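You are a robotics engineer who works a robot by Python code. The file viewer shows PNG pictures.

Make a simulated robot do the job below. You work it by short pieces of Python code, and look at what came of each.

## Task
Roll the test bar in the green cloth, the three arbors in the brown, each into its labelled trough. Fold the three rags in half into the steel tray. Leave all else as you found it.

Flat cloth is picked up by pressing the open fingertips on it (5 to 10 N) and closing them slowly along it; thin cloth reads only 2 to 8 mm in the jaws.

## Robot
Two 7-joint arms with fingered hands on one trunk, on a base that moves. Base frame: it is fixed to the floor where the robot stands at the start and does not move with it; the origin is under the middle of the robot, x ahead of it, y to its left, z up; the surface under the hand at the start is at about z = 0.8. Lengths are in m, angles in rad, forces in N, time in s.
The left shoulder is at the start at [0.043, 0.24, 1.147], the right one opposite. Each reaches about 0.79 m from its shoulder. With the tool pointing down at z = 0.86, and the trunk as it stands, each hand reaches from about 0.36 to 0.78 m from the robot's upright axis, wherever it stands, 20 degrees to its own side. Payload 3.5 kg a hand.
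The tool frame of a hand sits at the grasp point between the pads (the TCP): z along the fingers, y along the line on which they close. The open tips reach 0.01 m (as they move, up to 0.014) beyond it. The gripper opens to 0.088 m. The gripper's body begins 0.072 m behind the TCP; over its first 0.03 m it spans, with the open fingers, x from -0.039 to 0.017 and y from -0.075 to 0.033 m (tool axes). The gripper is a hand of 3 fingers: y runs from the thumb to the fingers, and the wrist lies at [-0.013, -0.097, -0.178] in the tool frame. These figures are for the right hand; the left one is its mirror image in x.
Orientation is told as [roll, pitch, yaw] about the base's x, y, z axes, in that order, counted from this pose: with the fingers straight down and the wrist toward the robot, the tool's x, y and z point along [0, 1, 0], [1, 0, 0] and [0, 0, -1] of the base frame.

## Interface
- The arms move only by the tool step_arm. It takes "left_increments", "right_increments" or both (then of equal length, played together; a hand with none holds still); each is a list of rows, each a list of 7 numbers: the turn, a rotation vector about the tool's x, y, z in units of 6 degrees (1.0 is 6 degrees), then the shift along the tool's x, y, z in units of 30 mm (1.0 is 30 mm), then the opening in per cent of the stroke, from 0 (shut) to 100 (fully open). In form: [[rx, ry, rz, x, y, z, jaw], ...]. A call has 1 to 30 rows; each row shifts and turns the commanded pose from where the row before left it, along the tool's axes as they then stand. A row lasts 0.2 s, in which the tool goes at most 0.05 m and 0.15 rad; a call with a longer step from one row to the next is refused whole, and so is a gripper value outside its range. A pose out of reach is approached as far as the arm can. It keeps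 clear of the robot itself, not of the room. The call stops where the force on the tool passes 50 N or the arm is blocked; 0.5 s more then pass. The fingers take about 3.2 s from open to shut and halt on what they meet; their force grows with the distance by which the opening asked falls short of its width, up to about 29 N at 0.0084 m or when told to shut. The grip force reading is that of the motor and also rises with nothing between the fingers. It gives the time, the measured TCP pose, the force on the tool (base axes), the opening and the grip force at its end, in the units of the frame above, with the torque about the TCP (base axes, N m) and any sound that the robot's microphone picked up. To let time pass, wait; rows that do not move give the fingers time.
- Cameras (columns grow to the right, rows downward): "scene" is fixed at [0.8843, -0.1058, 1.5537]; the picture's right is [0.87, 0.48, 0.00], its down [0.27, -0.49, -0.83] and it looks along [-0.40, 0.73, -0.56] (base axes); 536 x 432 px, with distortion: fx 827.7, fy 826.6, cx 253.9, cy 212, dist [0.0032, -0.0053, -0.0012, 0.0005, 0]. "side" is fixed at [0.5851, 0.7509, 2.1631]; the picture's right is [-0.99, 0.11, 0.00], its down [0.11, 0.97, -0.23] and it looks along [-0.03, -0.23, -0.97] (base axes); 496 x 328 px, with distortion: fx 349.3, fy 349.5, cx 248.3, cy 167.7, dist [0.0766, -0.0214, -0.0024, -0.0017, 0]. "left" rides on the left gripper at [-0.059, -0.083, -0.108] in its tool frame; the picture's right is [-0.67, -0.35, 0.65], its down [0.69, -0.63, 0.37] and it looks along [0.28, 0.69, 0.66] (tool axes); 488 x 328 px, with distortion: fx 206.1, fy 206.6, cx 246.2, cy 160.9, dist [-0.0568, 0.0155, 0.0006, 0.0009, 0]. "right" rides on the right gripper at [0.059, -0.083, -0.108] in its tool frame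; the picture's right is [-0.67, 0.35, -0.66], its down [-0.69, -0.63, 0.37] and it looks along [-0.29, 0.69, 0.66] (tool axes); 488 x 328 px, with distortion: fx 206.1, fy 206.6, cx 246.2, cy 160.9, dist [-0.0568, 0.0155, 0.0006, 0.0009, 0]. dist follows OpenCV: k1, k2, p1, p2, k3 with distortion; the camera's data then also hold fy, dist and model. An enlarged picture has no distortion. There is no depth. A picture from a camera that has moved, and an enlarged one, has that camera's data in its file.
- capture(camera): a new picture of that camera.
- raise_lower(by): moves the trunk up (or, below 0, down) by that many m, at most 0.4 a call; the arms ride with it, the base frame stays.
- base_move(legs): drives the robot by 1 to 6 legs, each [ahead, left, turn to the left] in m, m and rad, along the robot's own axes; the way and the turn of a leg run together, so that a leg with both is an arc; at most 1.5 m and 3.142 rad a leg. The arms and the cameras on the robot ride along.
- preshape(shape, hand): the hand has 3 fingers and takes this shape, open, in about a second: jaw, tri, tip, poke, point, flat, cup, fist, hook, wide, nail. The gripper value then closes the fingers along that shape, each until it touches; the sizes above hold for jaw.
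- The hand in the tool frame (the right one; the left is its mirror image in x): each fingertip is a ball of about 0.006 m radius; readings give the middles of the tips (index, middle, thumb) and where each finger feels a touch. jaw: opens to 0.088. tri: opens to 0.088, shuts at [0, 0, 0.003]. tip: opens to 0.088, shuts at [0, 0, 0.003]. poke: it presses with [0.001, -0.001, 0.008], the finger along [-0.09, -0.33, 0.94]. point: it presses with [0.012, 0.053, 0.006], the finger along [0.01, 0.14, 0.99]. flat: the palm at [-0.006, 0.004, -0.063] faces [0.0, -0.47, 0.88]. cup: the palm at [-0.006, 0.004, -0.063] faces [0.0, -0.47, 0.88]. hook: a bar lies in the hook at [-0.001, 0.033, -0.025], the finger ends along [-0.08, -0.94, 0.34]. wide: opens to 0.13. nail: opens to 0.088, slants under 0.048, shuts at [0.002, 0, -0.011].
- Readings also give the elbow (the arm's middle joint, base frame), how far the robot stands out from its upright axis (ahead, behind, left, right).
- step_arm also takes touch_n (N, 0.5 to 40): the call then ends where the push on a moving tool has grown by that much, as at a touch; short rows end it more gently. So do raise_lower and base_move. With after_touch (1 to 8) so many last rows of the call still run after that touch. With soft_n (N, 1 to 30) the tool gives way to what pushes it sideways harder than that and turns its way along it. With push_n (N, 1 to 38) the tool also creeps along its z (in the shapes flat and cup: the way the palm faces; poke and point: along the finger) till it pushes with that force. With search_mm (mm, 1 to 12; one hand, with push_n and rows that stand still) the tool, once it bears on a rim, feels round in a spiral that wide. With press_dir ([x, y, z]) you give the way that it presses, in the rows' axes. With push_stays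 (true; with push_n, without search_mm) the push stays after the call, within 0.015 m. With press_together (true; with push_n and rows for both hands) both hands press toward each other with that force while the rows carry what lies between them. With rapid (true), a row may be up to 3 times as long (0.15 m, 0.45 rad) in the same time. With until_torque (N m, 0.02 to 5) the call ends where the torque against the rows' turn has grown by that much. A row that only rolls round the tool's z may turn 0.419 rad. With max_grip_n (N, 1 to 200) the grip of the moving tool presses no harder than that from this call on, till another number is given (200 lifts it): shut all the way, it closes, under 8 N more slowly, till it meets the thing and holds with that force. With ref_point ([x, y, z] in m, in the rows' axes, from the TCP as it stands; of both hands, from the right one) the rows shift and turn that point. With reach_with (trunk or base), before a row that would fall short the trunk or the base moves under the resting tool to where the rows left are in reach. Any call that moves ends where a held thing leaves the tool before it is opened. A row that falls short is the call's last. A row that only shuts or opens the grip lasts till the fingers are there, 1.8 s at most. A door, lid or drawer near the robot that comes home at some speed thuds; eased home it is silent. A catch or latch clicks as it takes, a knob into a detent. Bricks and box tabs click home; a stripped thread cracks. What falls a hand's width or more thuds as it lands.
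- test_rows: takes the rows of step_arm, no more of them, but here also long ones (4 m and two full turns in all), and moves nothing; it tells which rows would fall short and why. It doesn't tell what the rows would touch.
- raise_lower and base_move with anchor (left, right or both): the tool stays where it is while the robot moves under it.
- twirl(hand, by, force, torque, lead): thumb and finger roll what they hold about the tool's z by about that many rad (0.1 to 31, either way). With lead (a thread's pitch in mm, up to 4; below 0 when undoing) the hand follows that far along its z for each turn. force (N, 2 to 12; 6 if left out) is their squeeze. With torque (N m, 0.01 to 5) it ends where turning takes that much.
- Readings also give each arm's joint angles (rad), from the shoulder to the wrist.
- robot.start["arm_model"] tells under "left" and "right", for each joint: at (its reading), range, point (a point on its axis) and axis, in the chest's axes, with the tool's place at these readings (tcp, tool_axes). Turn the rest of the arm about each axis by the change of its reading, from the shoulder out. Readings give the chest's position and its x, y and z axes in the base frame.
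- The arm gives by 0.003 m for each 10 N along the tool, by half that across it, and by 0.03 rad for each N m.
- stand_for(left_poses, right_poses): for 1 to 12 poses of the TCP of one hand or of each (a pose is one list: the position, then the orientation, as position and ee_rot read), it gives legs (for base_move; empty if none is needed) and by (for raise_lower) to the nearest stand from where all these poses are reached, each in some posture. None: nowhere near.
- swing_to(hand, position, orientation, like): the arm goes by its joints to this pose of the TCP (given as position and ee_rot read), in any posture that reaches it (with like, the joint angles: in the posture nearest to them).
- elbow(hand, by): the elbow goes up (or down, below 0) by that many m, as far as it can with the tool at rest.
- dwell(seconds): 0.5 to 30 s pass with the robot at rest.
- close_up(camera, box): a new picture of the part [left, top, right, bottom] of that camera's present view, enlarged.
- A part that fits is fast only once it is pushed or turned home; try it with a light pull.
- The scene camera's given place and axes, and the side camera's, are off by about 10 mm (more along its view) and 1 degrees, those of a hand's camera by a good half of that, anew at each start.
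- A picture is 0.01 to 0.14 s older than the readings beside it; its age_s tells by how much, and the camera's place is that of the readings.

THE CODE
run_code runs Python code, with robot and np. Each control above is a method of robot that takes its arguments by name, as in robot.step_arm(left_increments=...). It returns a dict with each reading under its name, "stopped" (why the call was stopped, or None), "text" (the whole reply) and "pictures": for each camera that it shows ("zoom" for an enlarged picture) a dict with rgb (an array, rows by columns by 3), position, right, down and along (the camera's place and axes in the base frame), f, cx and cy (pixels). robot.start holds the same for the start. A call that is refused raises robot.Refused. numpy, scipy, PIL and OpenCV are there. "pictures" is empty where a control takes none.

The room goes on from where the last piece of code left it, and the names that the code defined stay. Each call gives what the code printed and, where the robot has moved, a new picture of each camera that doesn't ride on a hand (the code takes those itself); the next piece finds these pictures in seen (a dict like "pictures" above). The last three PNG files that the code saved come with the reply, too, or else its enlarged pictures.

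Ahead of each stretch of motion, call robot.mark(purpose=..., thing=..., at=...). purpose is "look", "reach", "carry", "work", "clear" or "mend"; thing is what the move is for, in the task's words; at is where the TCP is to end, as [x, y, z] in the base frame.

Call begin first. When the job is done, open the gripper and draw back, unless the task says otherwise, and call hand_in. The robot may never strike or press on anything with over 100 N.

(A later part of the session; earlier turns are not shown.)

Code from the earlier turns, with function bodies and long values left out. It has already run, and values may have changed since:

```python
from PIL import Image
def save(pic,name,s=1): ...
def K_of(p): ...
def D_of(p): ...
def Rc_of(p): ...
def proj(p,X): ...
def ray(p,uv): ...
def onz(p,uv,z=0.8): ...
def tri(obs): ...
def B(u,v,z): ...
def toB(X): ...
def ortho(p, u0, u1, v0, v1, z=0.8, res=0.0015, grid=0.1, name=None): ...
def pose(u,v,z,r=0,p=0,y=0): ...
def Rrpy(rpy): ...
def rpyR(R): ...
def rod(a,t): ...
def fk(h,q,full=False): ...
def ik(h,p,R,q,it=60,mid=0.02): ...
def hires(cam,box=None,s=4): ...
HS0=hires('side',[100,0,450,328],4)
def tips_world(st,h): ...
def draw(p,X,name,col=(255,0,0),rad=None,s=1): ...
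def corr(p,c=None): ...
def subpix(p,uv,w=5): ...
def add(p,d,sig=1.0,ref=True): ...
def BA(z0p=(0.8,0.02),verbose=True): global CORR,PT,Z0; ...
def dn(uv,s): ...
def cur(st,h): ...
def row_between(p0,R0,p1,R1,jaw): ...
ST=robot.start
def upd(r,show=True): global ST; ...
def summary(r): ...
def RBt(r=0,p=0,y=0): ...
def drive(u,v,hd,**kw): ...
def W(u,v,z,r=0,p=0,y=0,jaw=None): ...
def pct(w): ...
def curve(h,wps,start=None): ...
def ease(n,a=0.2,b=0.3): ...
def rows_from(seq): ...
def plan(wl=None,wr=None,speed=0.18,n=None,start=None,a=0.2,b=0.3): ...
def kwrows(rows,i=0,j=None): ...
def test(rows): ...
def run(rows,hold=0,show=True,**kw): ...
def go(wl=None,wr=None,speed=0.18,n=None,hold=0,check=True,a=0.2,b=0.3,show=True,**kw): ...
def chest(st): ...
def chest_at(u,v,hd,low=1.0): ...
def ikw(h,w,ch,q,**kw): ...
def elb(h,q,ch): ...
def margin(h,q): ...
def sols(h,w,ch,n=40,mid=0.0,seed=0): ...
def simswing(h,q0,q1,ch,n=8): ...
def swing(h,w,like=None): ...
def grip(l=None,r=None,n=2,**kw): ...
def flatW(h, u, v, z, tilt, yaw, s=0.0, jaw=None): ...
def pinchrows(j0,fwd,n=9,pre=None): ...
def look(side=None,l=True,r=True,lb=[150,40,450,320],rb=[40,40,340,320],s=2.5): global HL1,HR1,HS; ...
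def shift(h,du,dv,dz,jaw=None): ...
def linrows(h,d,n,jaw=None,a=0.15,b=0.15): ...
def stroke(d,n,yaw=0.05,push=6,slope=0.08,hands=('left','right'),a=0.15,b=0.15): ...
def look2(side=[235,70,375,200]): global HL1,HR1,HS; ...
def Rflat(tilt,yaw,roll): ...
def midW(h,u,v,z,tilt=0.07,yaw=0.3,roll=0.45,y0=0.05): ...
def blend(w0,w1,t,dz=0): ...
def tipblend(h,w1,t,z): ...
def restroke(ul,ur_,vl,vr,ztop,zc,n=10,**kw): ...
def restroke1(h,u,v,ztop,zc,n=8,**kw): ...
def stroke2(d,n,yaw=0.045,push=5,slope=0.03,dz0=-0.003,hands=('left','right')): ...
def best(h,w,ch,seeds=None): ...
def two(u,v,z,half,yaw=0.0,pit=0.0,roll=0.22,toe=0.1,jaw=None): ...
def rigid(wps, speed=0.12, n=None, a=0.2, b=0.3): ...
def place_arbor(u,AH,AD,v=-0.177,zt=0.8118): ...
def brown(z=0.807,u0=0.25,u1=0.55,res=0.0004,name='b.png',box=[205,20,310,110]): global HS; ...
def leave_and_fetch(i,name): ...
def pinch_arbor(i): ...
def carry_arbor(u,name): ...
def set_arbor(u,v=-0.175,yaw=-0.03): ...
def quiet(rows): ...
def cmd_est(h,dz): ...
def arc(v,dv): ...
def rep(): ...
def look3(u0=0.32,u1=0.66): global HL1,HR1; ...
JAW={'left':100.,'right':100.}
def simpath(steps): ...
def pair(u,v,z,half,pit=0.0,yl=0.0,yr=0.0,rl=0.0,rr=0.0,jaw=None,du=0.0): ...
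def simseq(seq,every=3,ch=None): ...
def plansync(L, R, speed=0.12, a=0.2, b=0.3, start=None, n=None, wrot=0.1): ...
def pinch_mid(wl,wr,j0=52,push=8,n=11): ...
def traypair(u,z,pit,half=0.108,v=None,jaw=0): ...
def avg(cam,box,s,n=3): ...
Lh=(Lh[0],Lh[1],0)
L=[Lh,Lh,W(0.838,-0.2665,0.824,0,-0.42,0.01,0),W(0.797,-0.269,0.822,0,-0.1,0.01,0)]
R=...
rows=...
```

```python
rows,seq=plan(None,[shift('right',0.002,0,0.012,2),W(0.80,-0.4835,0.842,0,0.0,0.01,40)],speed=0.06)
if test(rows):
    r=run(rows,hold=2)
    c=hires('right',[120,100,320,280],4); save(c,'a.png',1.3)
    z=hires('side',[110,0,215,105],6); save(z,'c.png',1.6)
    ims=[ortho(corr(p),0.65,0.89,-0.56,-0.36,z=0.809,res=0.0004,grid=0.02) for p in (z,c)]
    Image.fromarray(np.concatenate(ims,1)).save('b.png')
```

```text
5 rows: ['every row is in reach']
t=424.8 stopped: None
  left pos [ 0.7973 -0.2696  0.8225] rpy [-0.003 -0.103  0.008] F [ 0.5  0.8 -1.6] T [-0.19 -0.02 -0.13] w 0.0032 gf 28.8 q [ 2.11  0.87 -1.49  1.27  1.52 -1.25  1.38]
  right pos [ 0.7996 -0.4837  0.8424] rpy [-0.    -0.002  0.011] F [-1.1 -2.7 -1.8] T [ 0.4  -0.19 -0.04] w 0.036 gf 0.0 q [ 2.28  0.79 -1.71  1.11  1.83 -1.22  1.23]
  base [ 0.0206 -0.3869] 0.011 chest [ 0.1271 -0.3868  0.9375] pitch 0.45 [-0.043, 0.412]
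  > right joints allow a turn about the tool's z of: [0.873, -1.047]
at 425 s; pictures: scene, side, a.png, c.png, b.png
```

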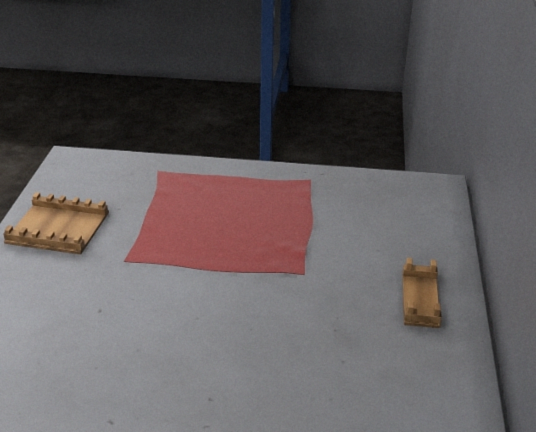

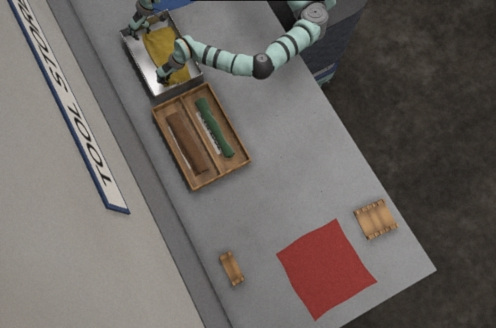

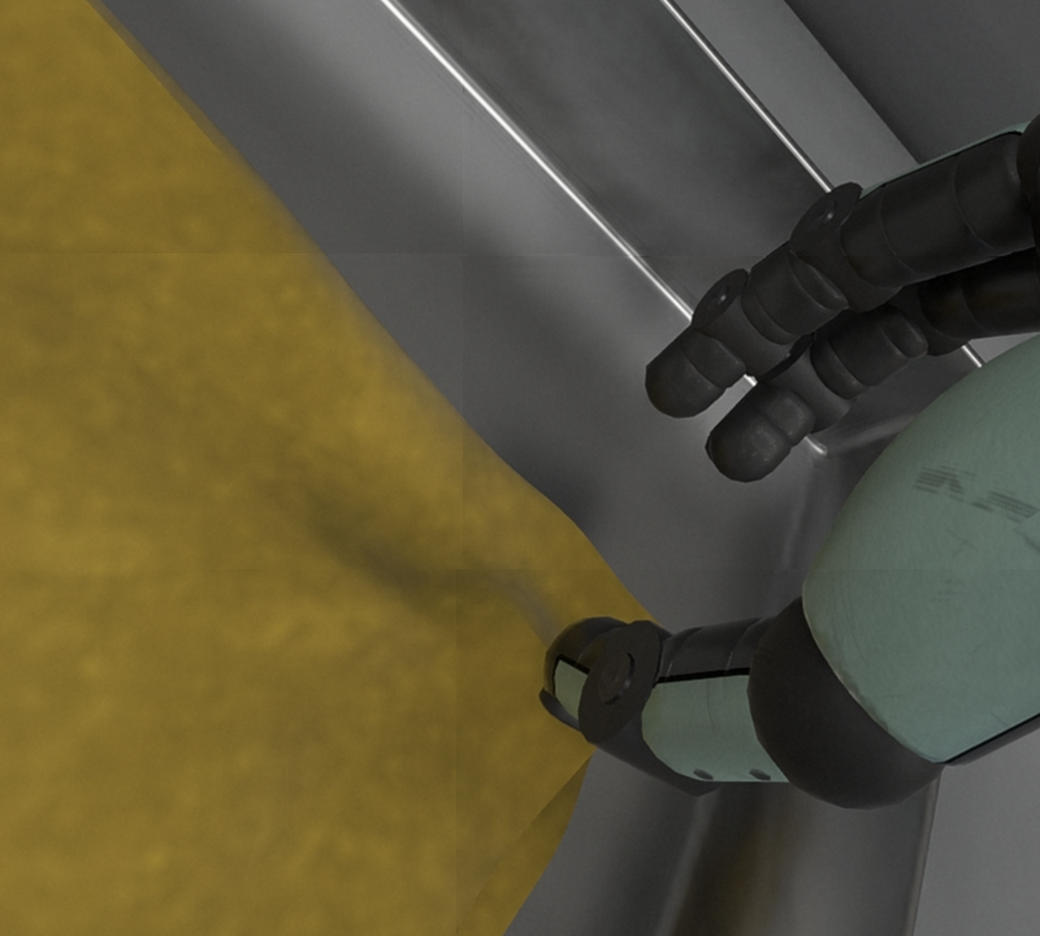

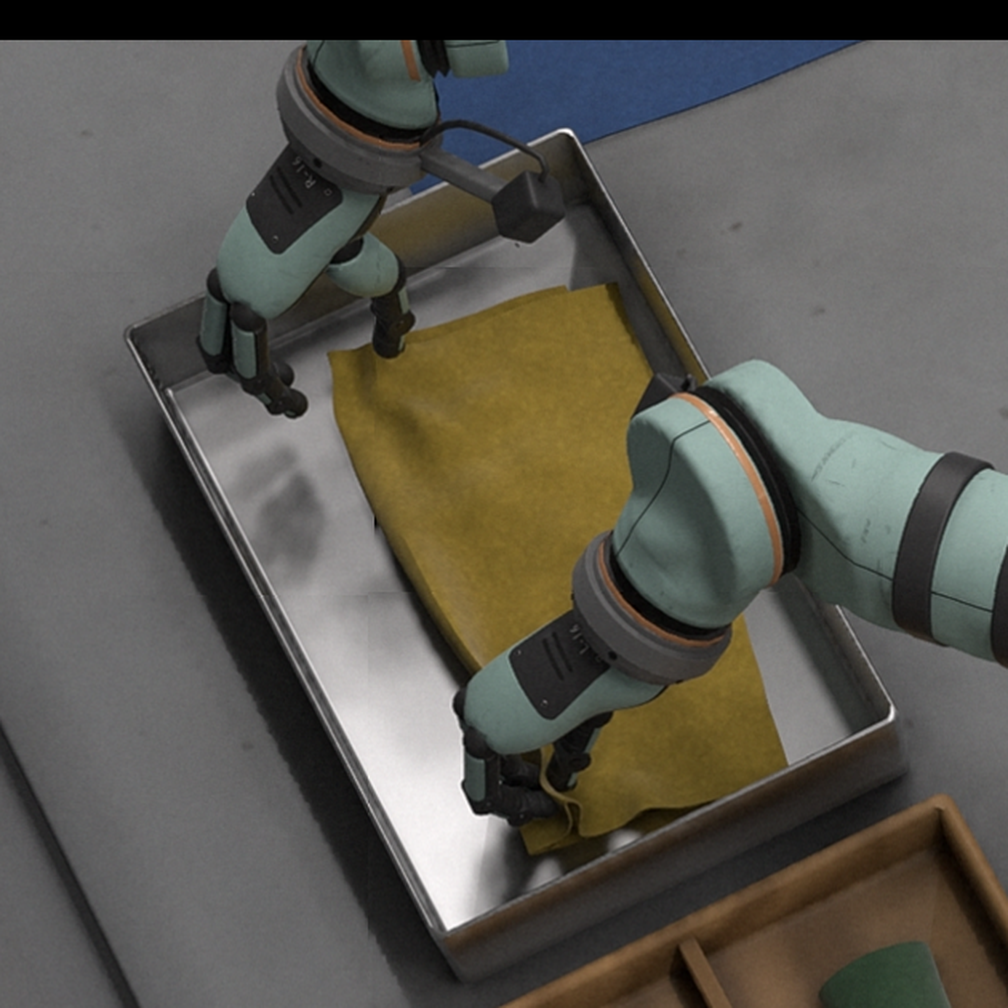

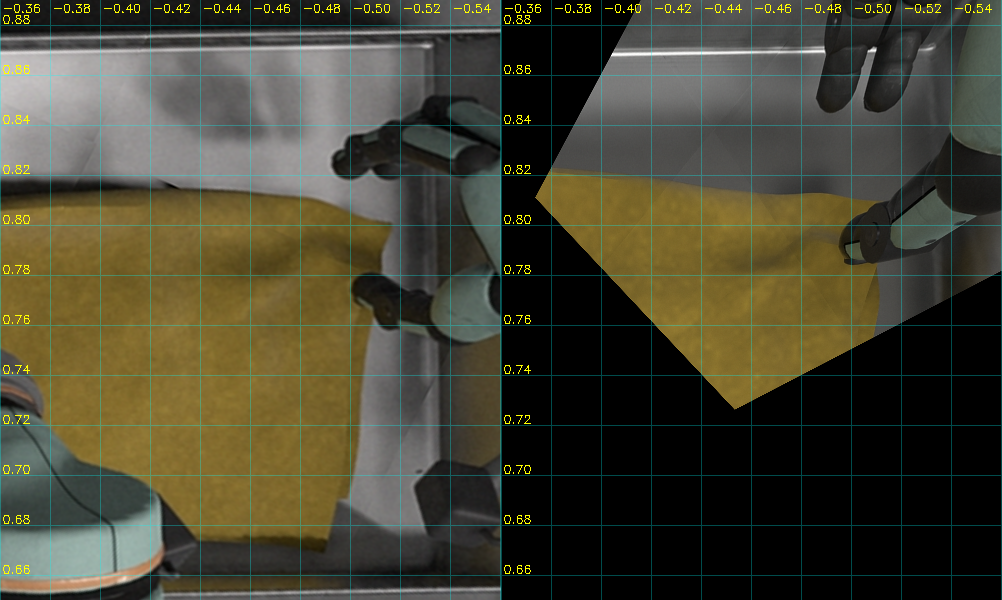

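```python
rows,seq=plan([W(0.79,-0.272,0.86,0,-0.08,0.01,0),W(0.765,-0.292,0.912,0.0,-0.05,0.01,0)],None,speed=0.07)
if test(rows):
    r=run(rows,hold=3)
    z=hires('side',[110,0,215,105],6); save(z,'c.png',1.6)
    HL=hires('left',None,1.5); HR=hires('right',None,1.5)
    save({'rgb':np.concatenate([HL['rgb'],HR['rgb']],1)},'a.png')
    ortho(corr(z),0.65,0.89,-0.56,-0.2,z=0.807,res=0.0004,grid=0.02,name='b.png')
```

```text
10 rows: ['every row is in reach']
t=427.6 stopped: None
  left pos [ 0.7651 -0.2925  0.9119] rpy [ 0.003 -0.047  0.016] F [ 1.   1.  -2.3] T [-0.16  0.04 -0.15] w 0.0032 gf 28.9 q [ 2.28  0.86 -1.44  1.26  1.77 -1.51  1.41]
  right pos [ 0.7996 -0.4837  0.8422] rpy [ 0.    -0.002  0.013] F [-1.2 -2.8 -1.8] T [ 0.43 -0.17  0.  ] w 0.0353 gf 0.0 q [ 2.28  0.79 -1.71  1.11  1.83 -1.22  1.23]
  base [ 0.0206 -0.3869] 0.011 chest [ 0.1271 -0.3868  0.9375] pitch 0.45 [-0.043, 0.412]
  > left joints allow a turn about the tool's z of: [1.396, -1.047]
at 428 s; pictures: scene, side, c.png, a.png, b.png
```

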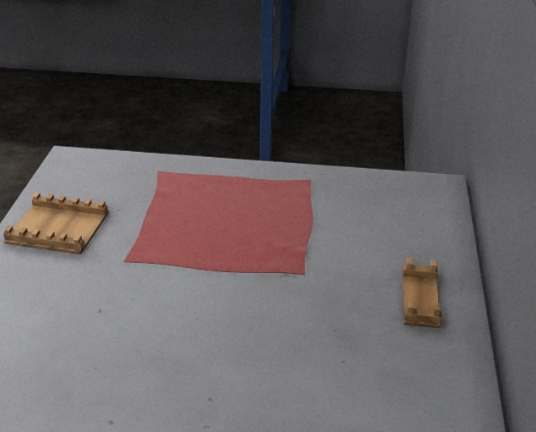

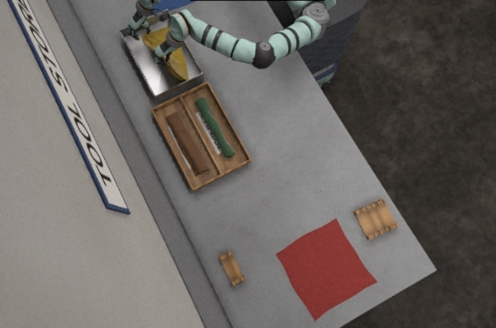

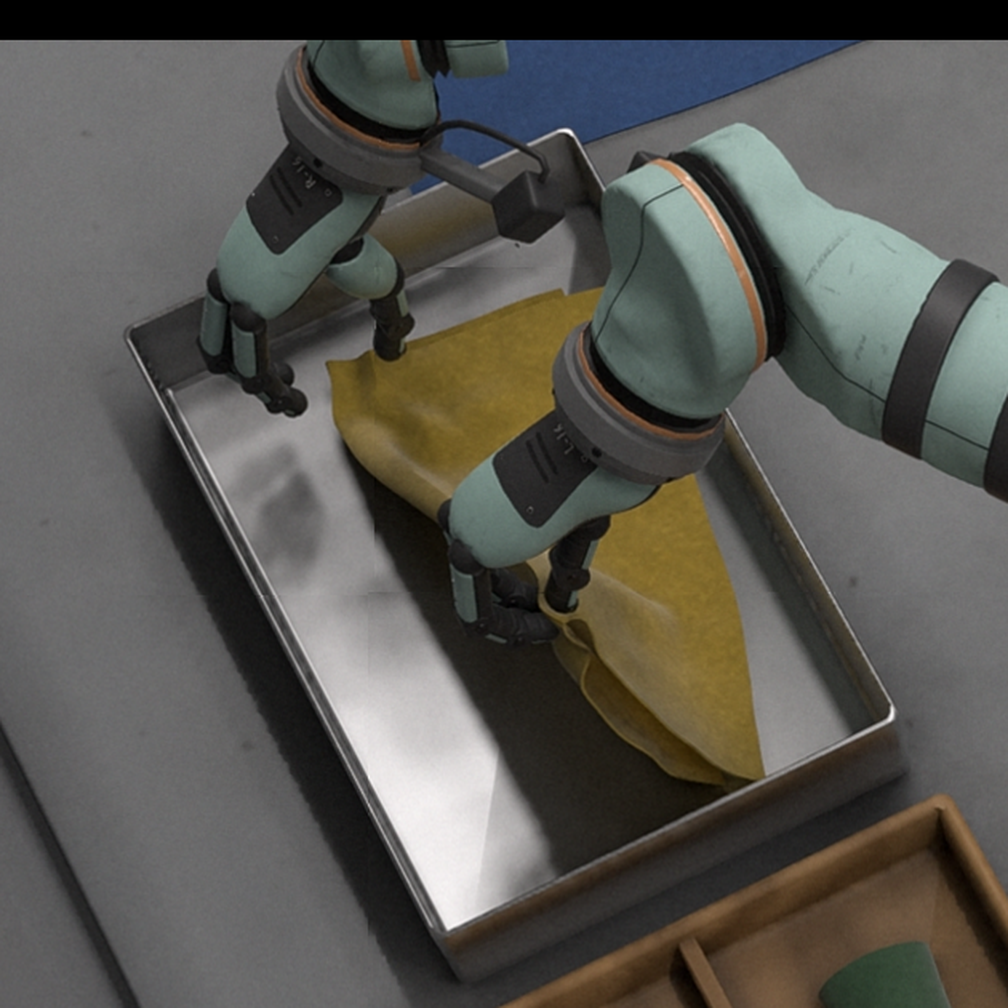

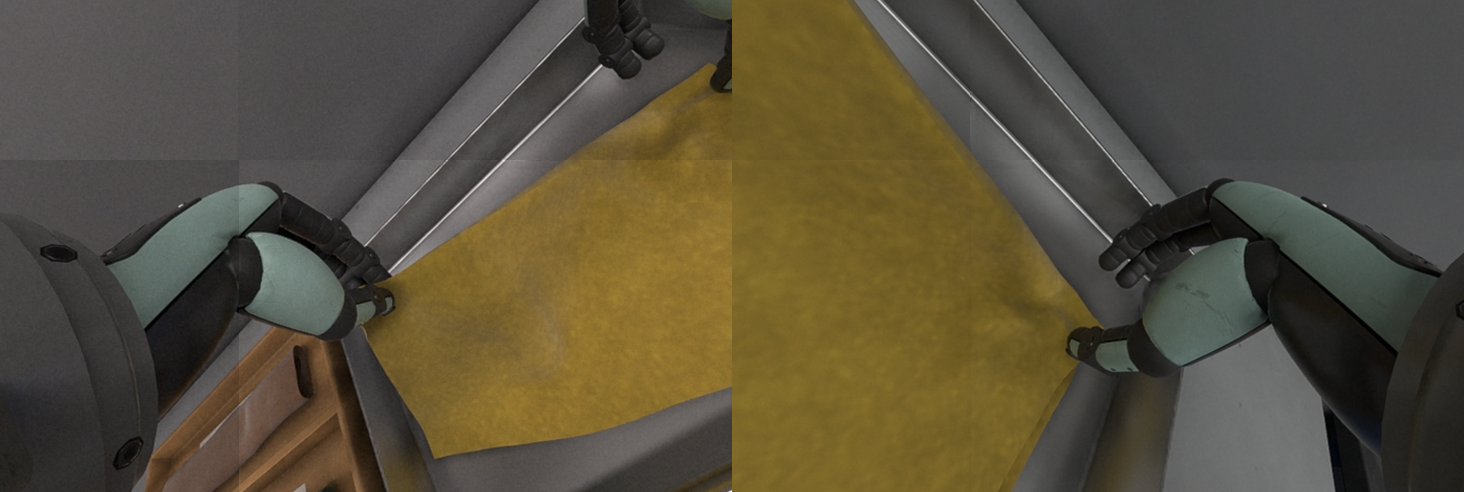

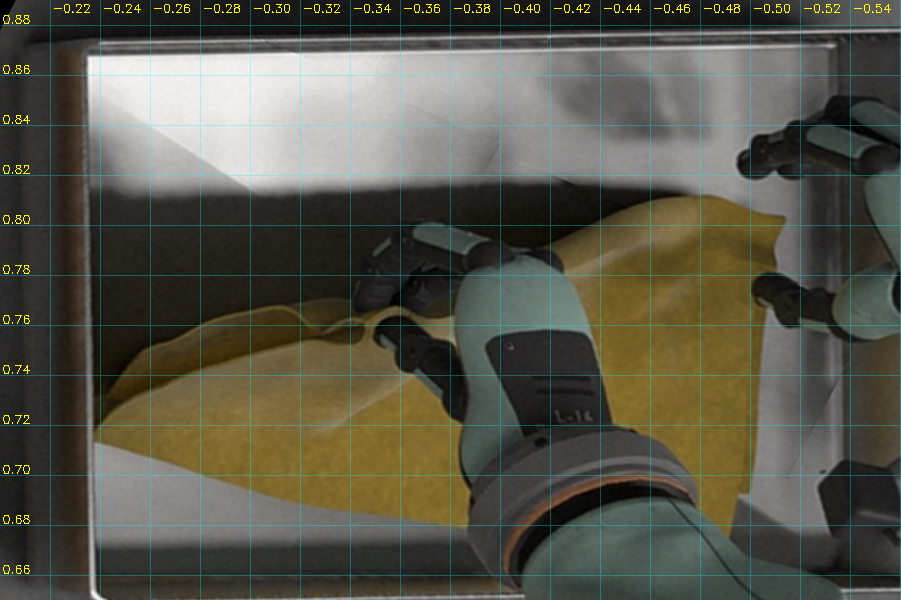

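```python
L=[W(0.787,-0.284,0.898,0,0.0,0.01,0),W(0.81,-0.274,0.866,0,0.02,0.01,0),W(0.822,-0.268,0.84,0,0.02,0.01,0),W(0.8245,-0.267,0.832,0,0.0,0.01,0),W(0.8245,-0.267,0.831,0,0.0,0.01,0)]
R=[W(0.785,-0.481,0.842,0,-0.01,0.01,36),W(0.757,-0.478,0.835,0,-0.015,0.01,30),W(0.75,-0.477,0.8175,0,-0.015,0.01,30),W(0.756,-0.4775,0.8148,0,-0.015,0.01,30),W(0.788,-0.481,0.8148,0,-0.015,0.01,30)]
rows,seq=plansync(L,R,speed=0.06)
if test(rows):
    r=run(rows,hold=2)
    z=hires('side',[110,0,215,105],6); save(z,'c.png',1.6)
    HL=hires('left',None,1.5); HR=hires('right',None,1.5)
    save({'rgb':np.concatenate([HL['rgb'],HR['rgb']],1)},'a.png')
    ortho(corr(z),0.65,0.89,-0.56,-0.2,z=0.807,res=0.0004,grid=0.02,name='b.png')
```

```text
16 rows: ['every row is in reach']
t=431.4 stopped: None
  left pos [ 0.8247 -0.2673  0.8311] rpy [-0.002 -0.002  0.008] F [-0.5 -0.5 -0.9] T [ 0.04 -0.08  0.07] w 0.0032 gf 29.4 q [ 2.12  0.72 -1.44  0.92  1.71 -1.31  1.12]
  right pos [ 0.7879 -0.4812  0.8161] rpy [ 0.002 -0.017  0.004] F [-2.  -1.6  0.9] T [ 0.18 -0.23 -0.04] w 0.0263 gf 0.0 q [ 2.27  0.82 -1.76  1.23  1.74 -1.15  1.34]
  base [ 0.0206 -0.3869] 0.011 chest [ 0.1269 -0.3868  0.9375] pitch 0.45 [-0.043, 0.412]
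  > left joints allow a turn about the tool's z of: [0.698, -0.698]
  > right joints allow a turn about the tool's z of: [1.047, -1.222]
at 431 s; pictures: scene, side, c.png, a.png, b.png
```

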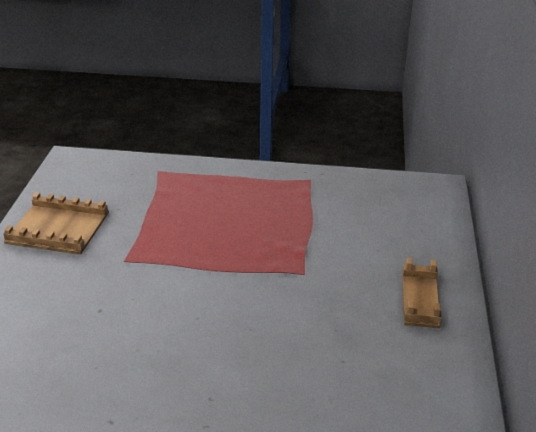

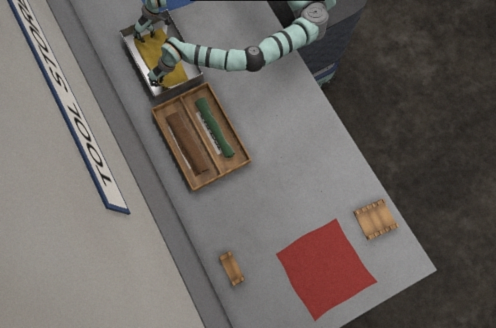

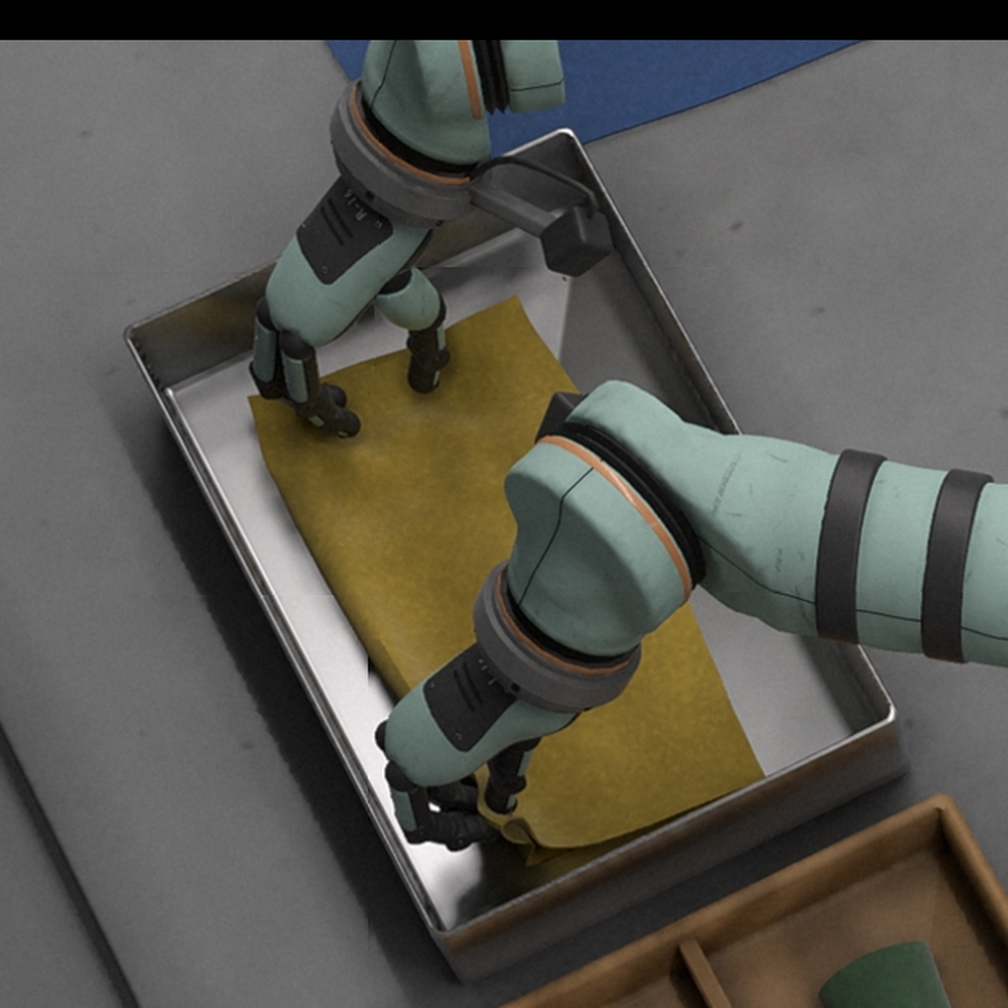

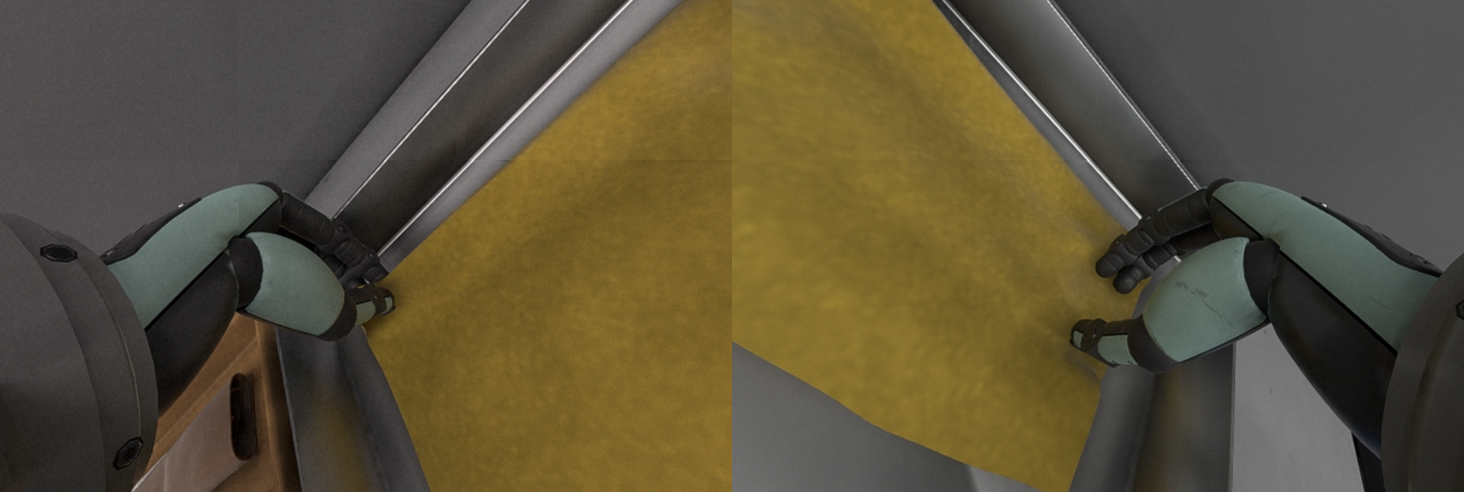

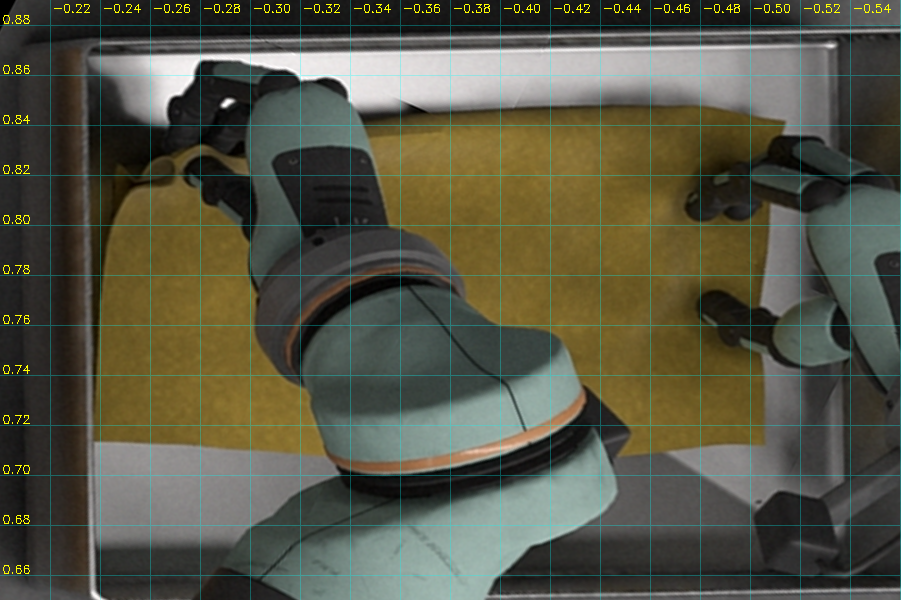

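```python
robot.mark(purpose='clear',thing='yellow rag',at=B(0.75,-0.268,0.925).tolist())
rl=linrows('left',(-0.002,0,0.002),4); rr_=linrows('right',(0,0,0.012),4)
for i,rw in enumerate(rl): rw[6]=[7,13,19,24][i]
r=run({'left':rl,'right':rr_},hold=1,show=False)
L=[W(0.825,-0.267,0.853,0,-0.03,0.01,24),W(0.815,-0.267,0.885,0,-0.04,0.01,30),W(0.74,-0.267,0.925,0,-0.03,0.01,52)]
R=[W(0.787,-0.481,0.85,0,-0.02,0.01,32),W(0.78,-0.482,0.885,0,-0.03,0.01,38),W(0.74,-0.484,0.925,0,-0.03,0.01,52)]
rows,seq=plansync(L,R,speed=0.11,a=0.4)
if test(rows):
    r=run(rows,hold=1)
    HL=hires('left',None,1.5); HR=hires('right',None,1.5)
    save({'rgb':np.concatenate([HL['rgb'],HR['rgb']],1)},'a.png')
    HS=hires('side',[110,0,215,105],6); save(HS,'c.png',1.6)
    ims=[ortho(corr(p),0.66,0.89,-0.55,-0.2,z=0.808,res=0.0005,grid=0.05) for p in (HL,HR,HS)]
    Image.fromarray(np.concatenate([np.concatenate(ims[:2],1),np.concatenate([ims[2],ims[2]*0],1)],0)).save('b.png')
```

```text
9 rows: ['every row is in reach']
t=434.9 stopped: None
  left pos [ 0.7394 -0.2659  0.9252] rpy [ 0.002 -0.031  0.008] F [ 0.6  2.  -2.3] T [-0.24 -0.03 -0.23] w 0.0443 gf 0.0 q [ 2.32  0.98 -1.46  1.4   1.84 -1.54  1.43]
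  right pos [ 0.7405 -0.4835  0.925 ] rpy [-0.005 -0.026  0.013] F [-0.6 -1.   0.2] T [ 0.2  -0.04 -0.04] w 0.0445 gf 0.2 q [ 2.48  0.94 -1.73  1.38  1.92 -1.37  1.4 ]
  base [ 0.0206 -0.3869] 0.011 chest [ 0.1272 -0.3867  0.9368] pitch 0.451 [-0.043, 0.412]
  > left joints allow a turn about the tool's z of: [1.571, -1.396]
  > right joints allow a turn about the tool's z of: [1.396, -1.571]
at 435 s; pictures: scene, side, a.png, c.png, b.png
```

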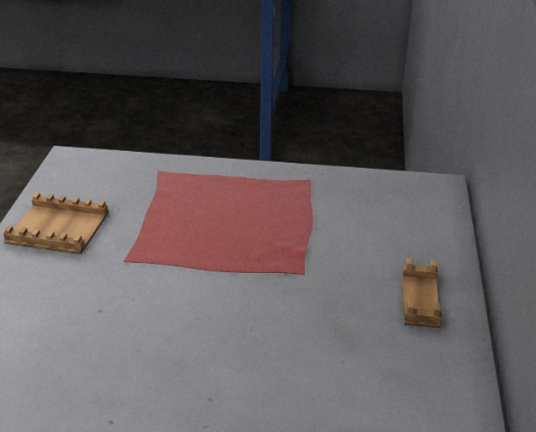

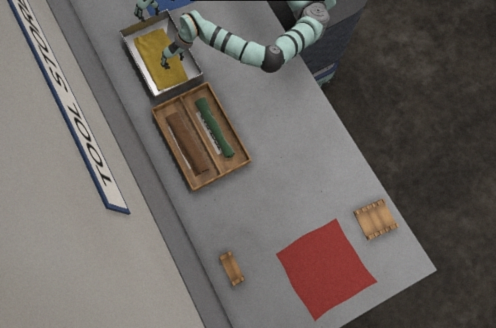

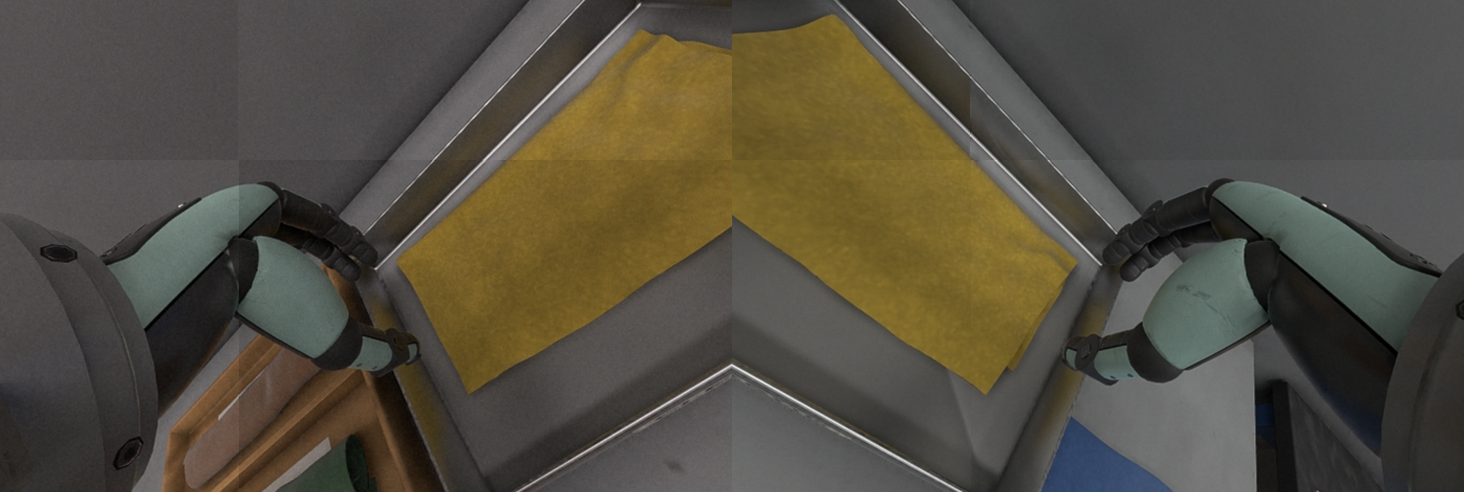

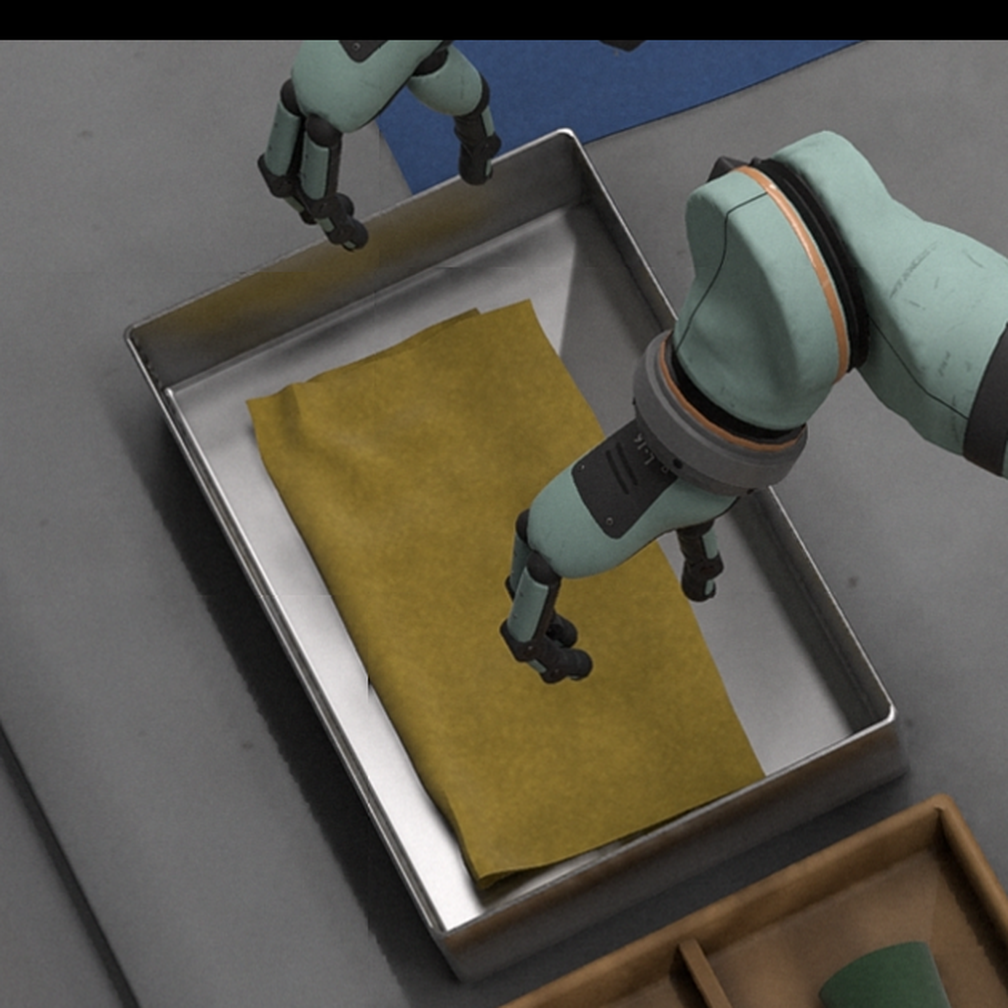

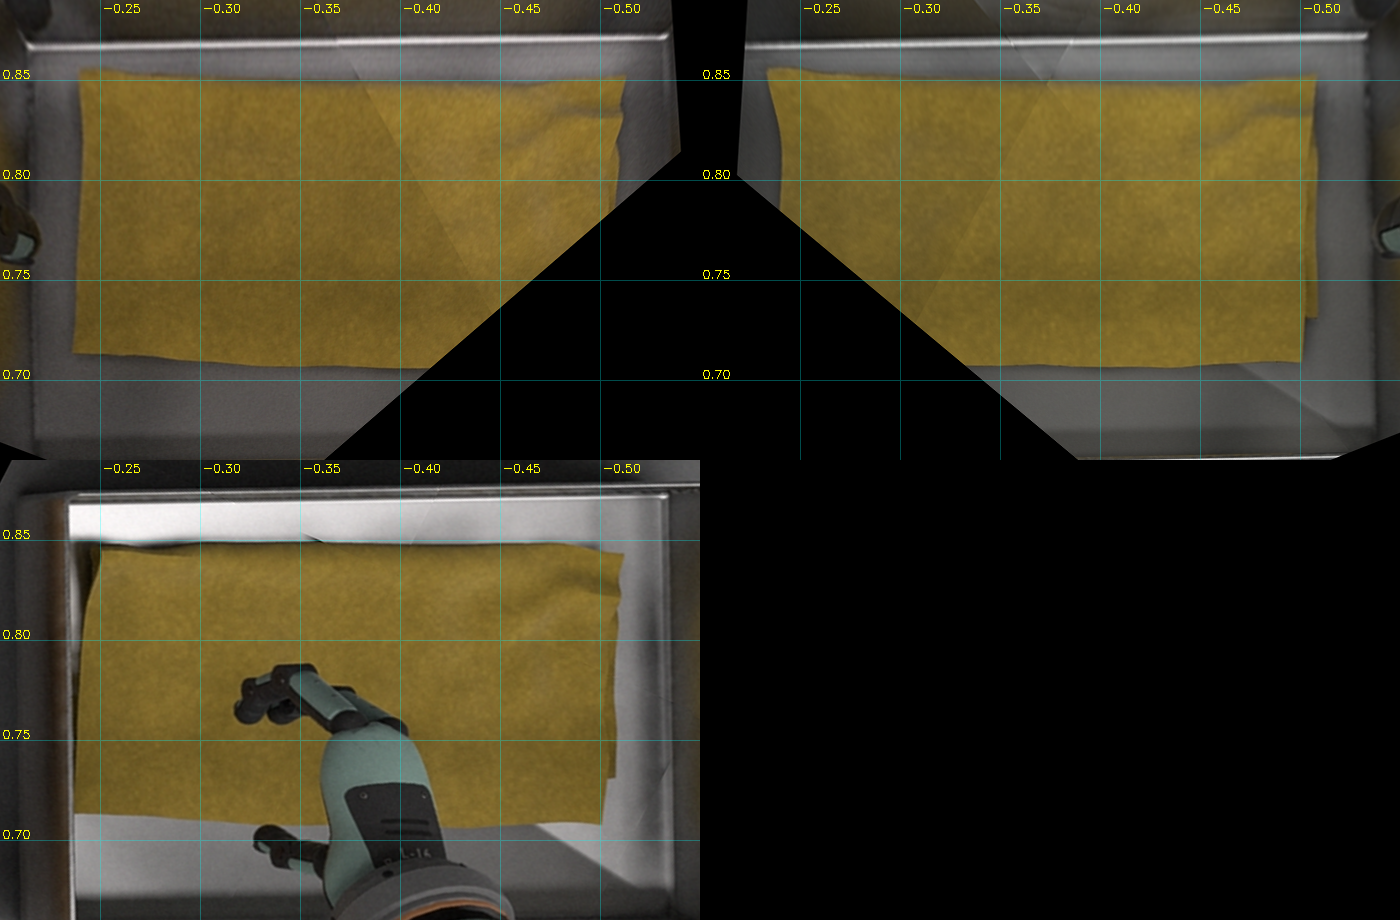

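```python
sp=robot.start['pictures']; print(sp.keys())
save({'rgb':np.concatenate([sp['left']['rgb'],sp['right']['rgb']],1)},'a.png',1.8)
for h in ('left','right'):
    print(h,toB(sp[h]['position']).round(2),toB(sp[h]['along']).round(2))
pl=dict(sp['left']); pl['cam']='left'; pr=dict(sp['right']); pr['cam']='right'
ims=[ortho(corr(p),-0.2,1.1,-1.6,-0.2,z=0.8,res=0.002,grid=0.1) for p in (pl,pr)]
Image.fromarray(np.concatenate(ims,1)).save('b.png')
ims=[ortho(corr(p),0.4,0.8,-0.9,-0.5,z=0.802,res=0.0006,grid=0.05) for p in (HR,HS0)]
Image.fromarray(np.concatenate(ims,1)).save('c.png')
```

```text
dict_keys(['scene', 'right', 'left', 'side'])
left [0.38 0.26 1.15] [ 0.75  0.01 -0.66]
right [ 0.43 -0.07  1.15] [ 0.54 -0.52 -0.66]
at 435 s; pictures: a.png, b.png, c.png
```

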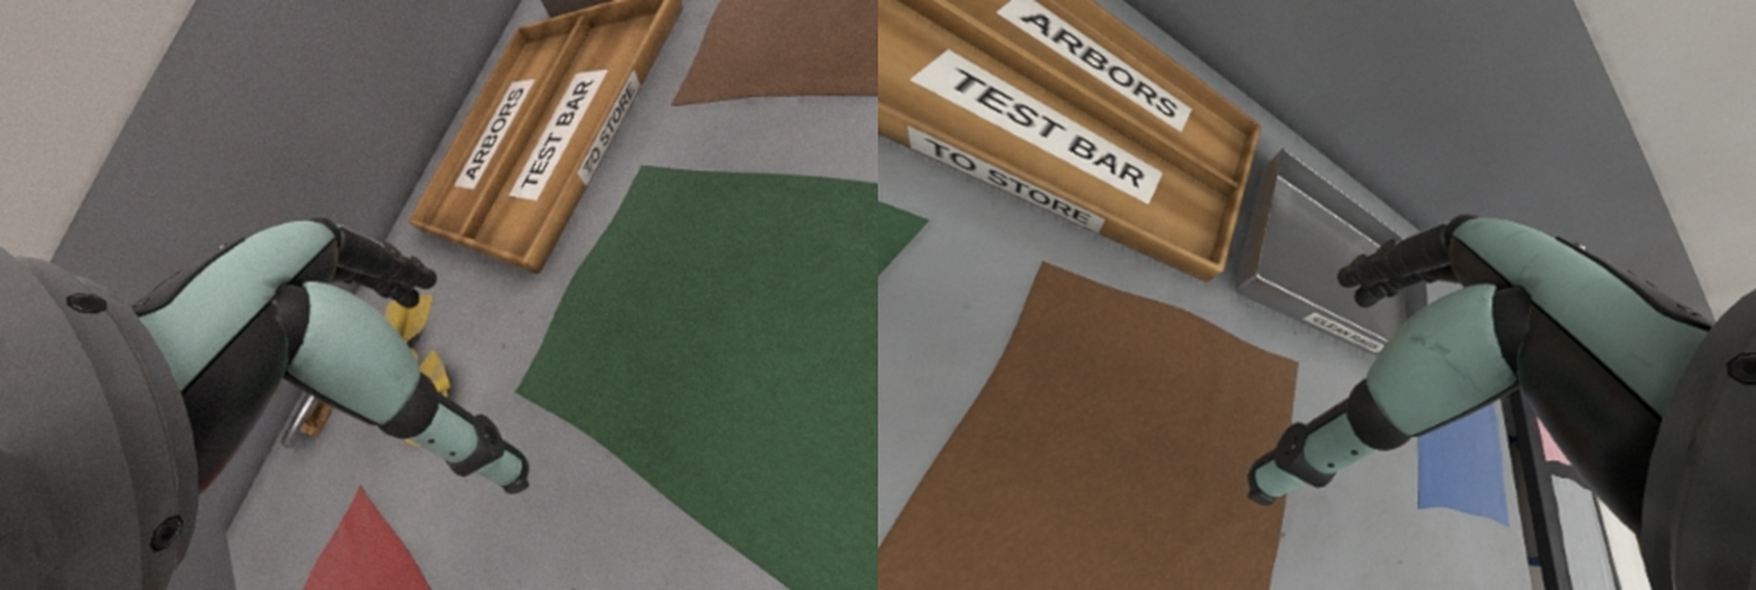

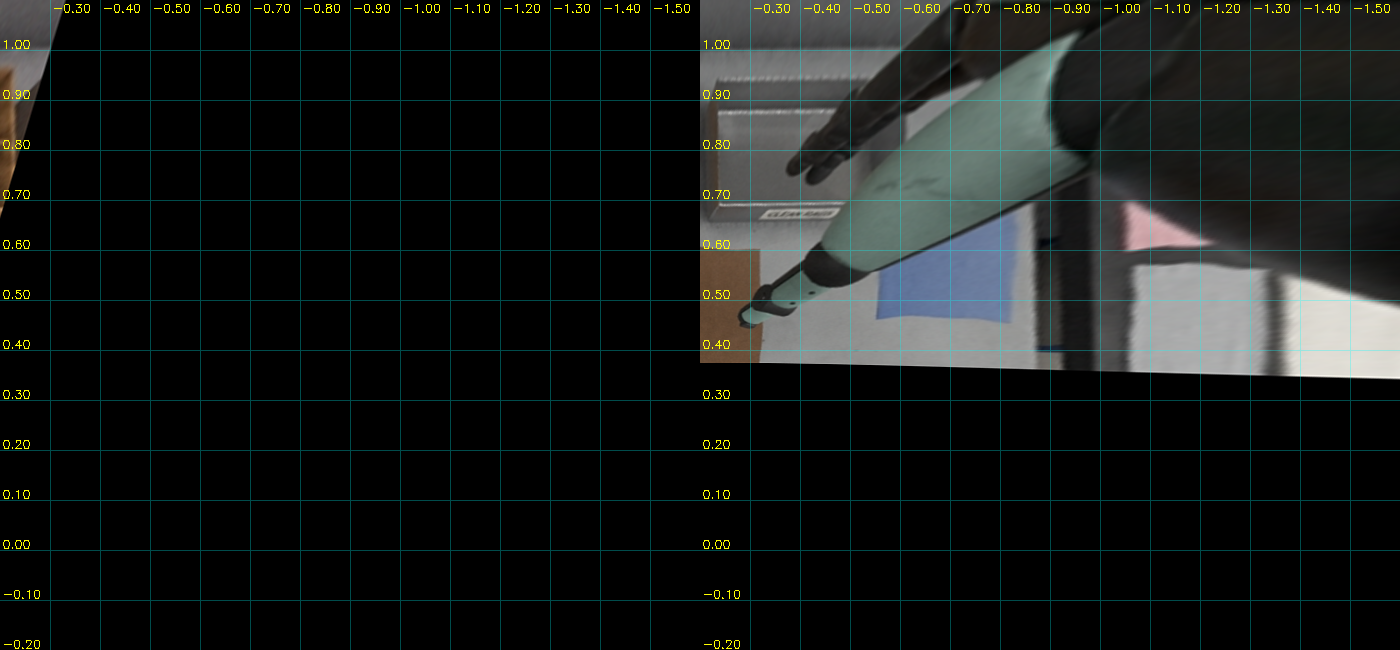

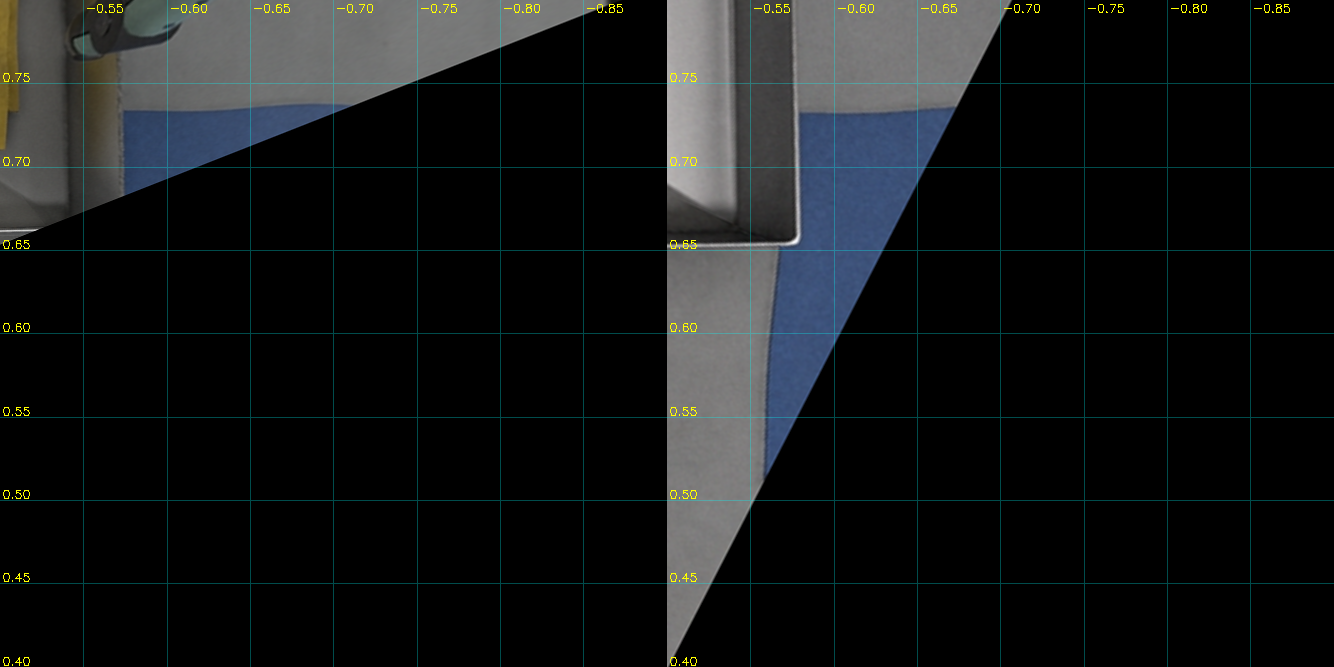

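```python
L=[W(0.68,-0.40,0.93,0,-0.02,0,52),W(0.61,-0.56,0.90,0,-0.012,0,52),W(0.598,-0.585,0.85,0,-0.012,0,52),W(0.598,-0.585,0.812,0,-0.012,0,52)]
R=[W(0.68,-0.617,0.93,0,-0.02,0,52),W(0.61,-0.777,0.90,0,-0.012,0,52),W(0.598,-0.802,0.85,0,-0.012,0,52),W(0.598,-0.802,0.812,0,-0.012,0,52)]
rows,seq=plansync(L,R,speed=0.18)
test(rows); simseq(seq,4)
print()
for vr in (-0.47,-0.53):
    ch=chest_at(0.0215,vr,0.011,1.6)
    for h,w in (('left',L[-1]),('right',R[-1])):
        q,e=ikw(h,w,ch,np.array(ST[h+'_joint angles']),it=80); print(vr,h,q.round(2),round(e,4),elb(h,q,ch).round(2))
```

```text
15 rows: ["left hand would fall short: row 11, 12, 13, 14 (row 11: the arm would meet the robot's body; short by 0.004 m and 0.0 rad; the last pose is in reach with the trunk moved by 0.05 m; with reach_with the robot looks for a place from which the rows are in reach)"]
left [ 0.739 -0.266  0.925] [ 2.28  0.98 -1.42  1.4   1.82 -1.56  1.43] e0.000 elb [ 0.45 -0.05  1.05]
left [ 0.699 -0.358  0.93 ] [ 2.3   0.8  -1.33  1.44  1.84 -1.75  1.69] e0.000 elb [ 0.46 -0.1   1.05]
left [ 0.64  -0.493  0.921] [ 2.39  0.45 -1.32  1.3   1.88 -1.88  1.96] e0.000 elb [ 0.46 -0.21  1.06]
left [ 0.598 -0.584  0.858] [ 2.35  0.14 -1.33  1.13  1.78 -1.87  2.09] e0.000 elb [ 0.45 -0.29  1.02]
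left [ 0.598 -0.585  0.812] [ 2.26  0.12 -1.35  1.17  1.68 -1.84  2.12] e0.000 elb [ 0.46 -0.29  0.99]
right [ 0.741 -0.483  0.925] [ 2.42  0.94 -1.63  1.37  1.89 -1.43  1.41] e0.000 elb [ 0.45 -0.71  1.08]
right [ 0.699 -0.575  0.93 ] [ 2.26  1.25 -1.39  1.65  1.87 -1.59  1.43] e0.000 elb [ 0.41 -0.8   1.05]
right [ 0.64  -0.71   0.921] [ 2.06  1.68 -1.23  1.86  1.94 -1.52  1.17] e0.000 elb [ 0.31 -0.88  1.03]
right [ 0.598 -0.801  0.858] [ 1.82  1.98 -1.26  1.95  1.89 -1.16  0.84] e0.000 elb [ 0.23 -0.91  1.02]
right [ 0.598 -0.802  0.812] [ 1.71  1.98 -1.29  1.99  1.76 -0.99  0.85] e0.000 elb [ 0.23 -0.91  1.02]

-0.47 left [ 2.36  0.41 -1.58  1.52  1.77 -1.63  2.16] 0.0 [ 0.46 -0.29  1.04]
-0.47 right [ 2.24  1.83 -1.79  2.11  1.61 -1.12  1.21] 0.0 [ 0.26 -0.98  1.02]
-0.53 left [ 2.33  0.61 -1.59  1.73  1.73 -1.62  2.18] 0.0 [ 0.46 -0.29  1.05]
-0.53 right [ 2.28  1.69 -1.79  2.18  1.56 -1.21  1.46] 0.0 [ 0.3  -1.02  1.03]
at 435 s; pictures: scene, side
```

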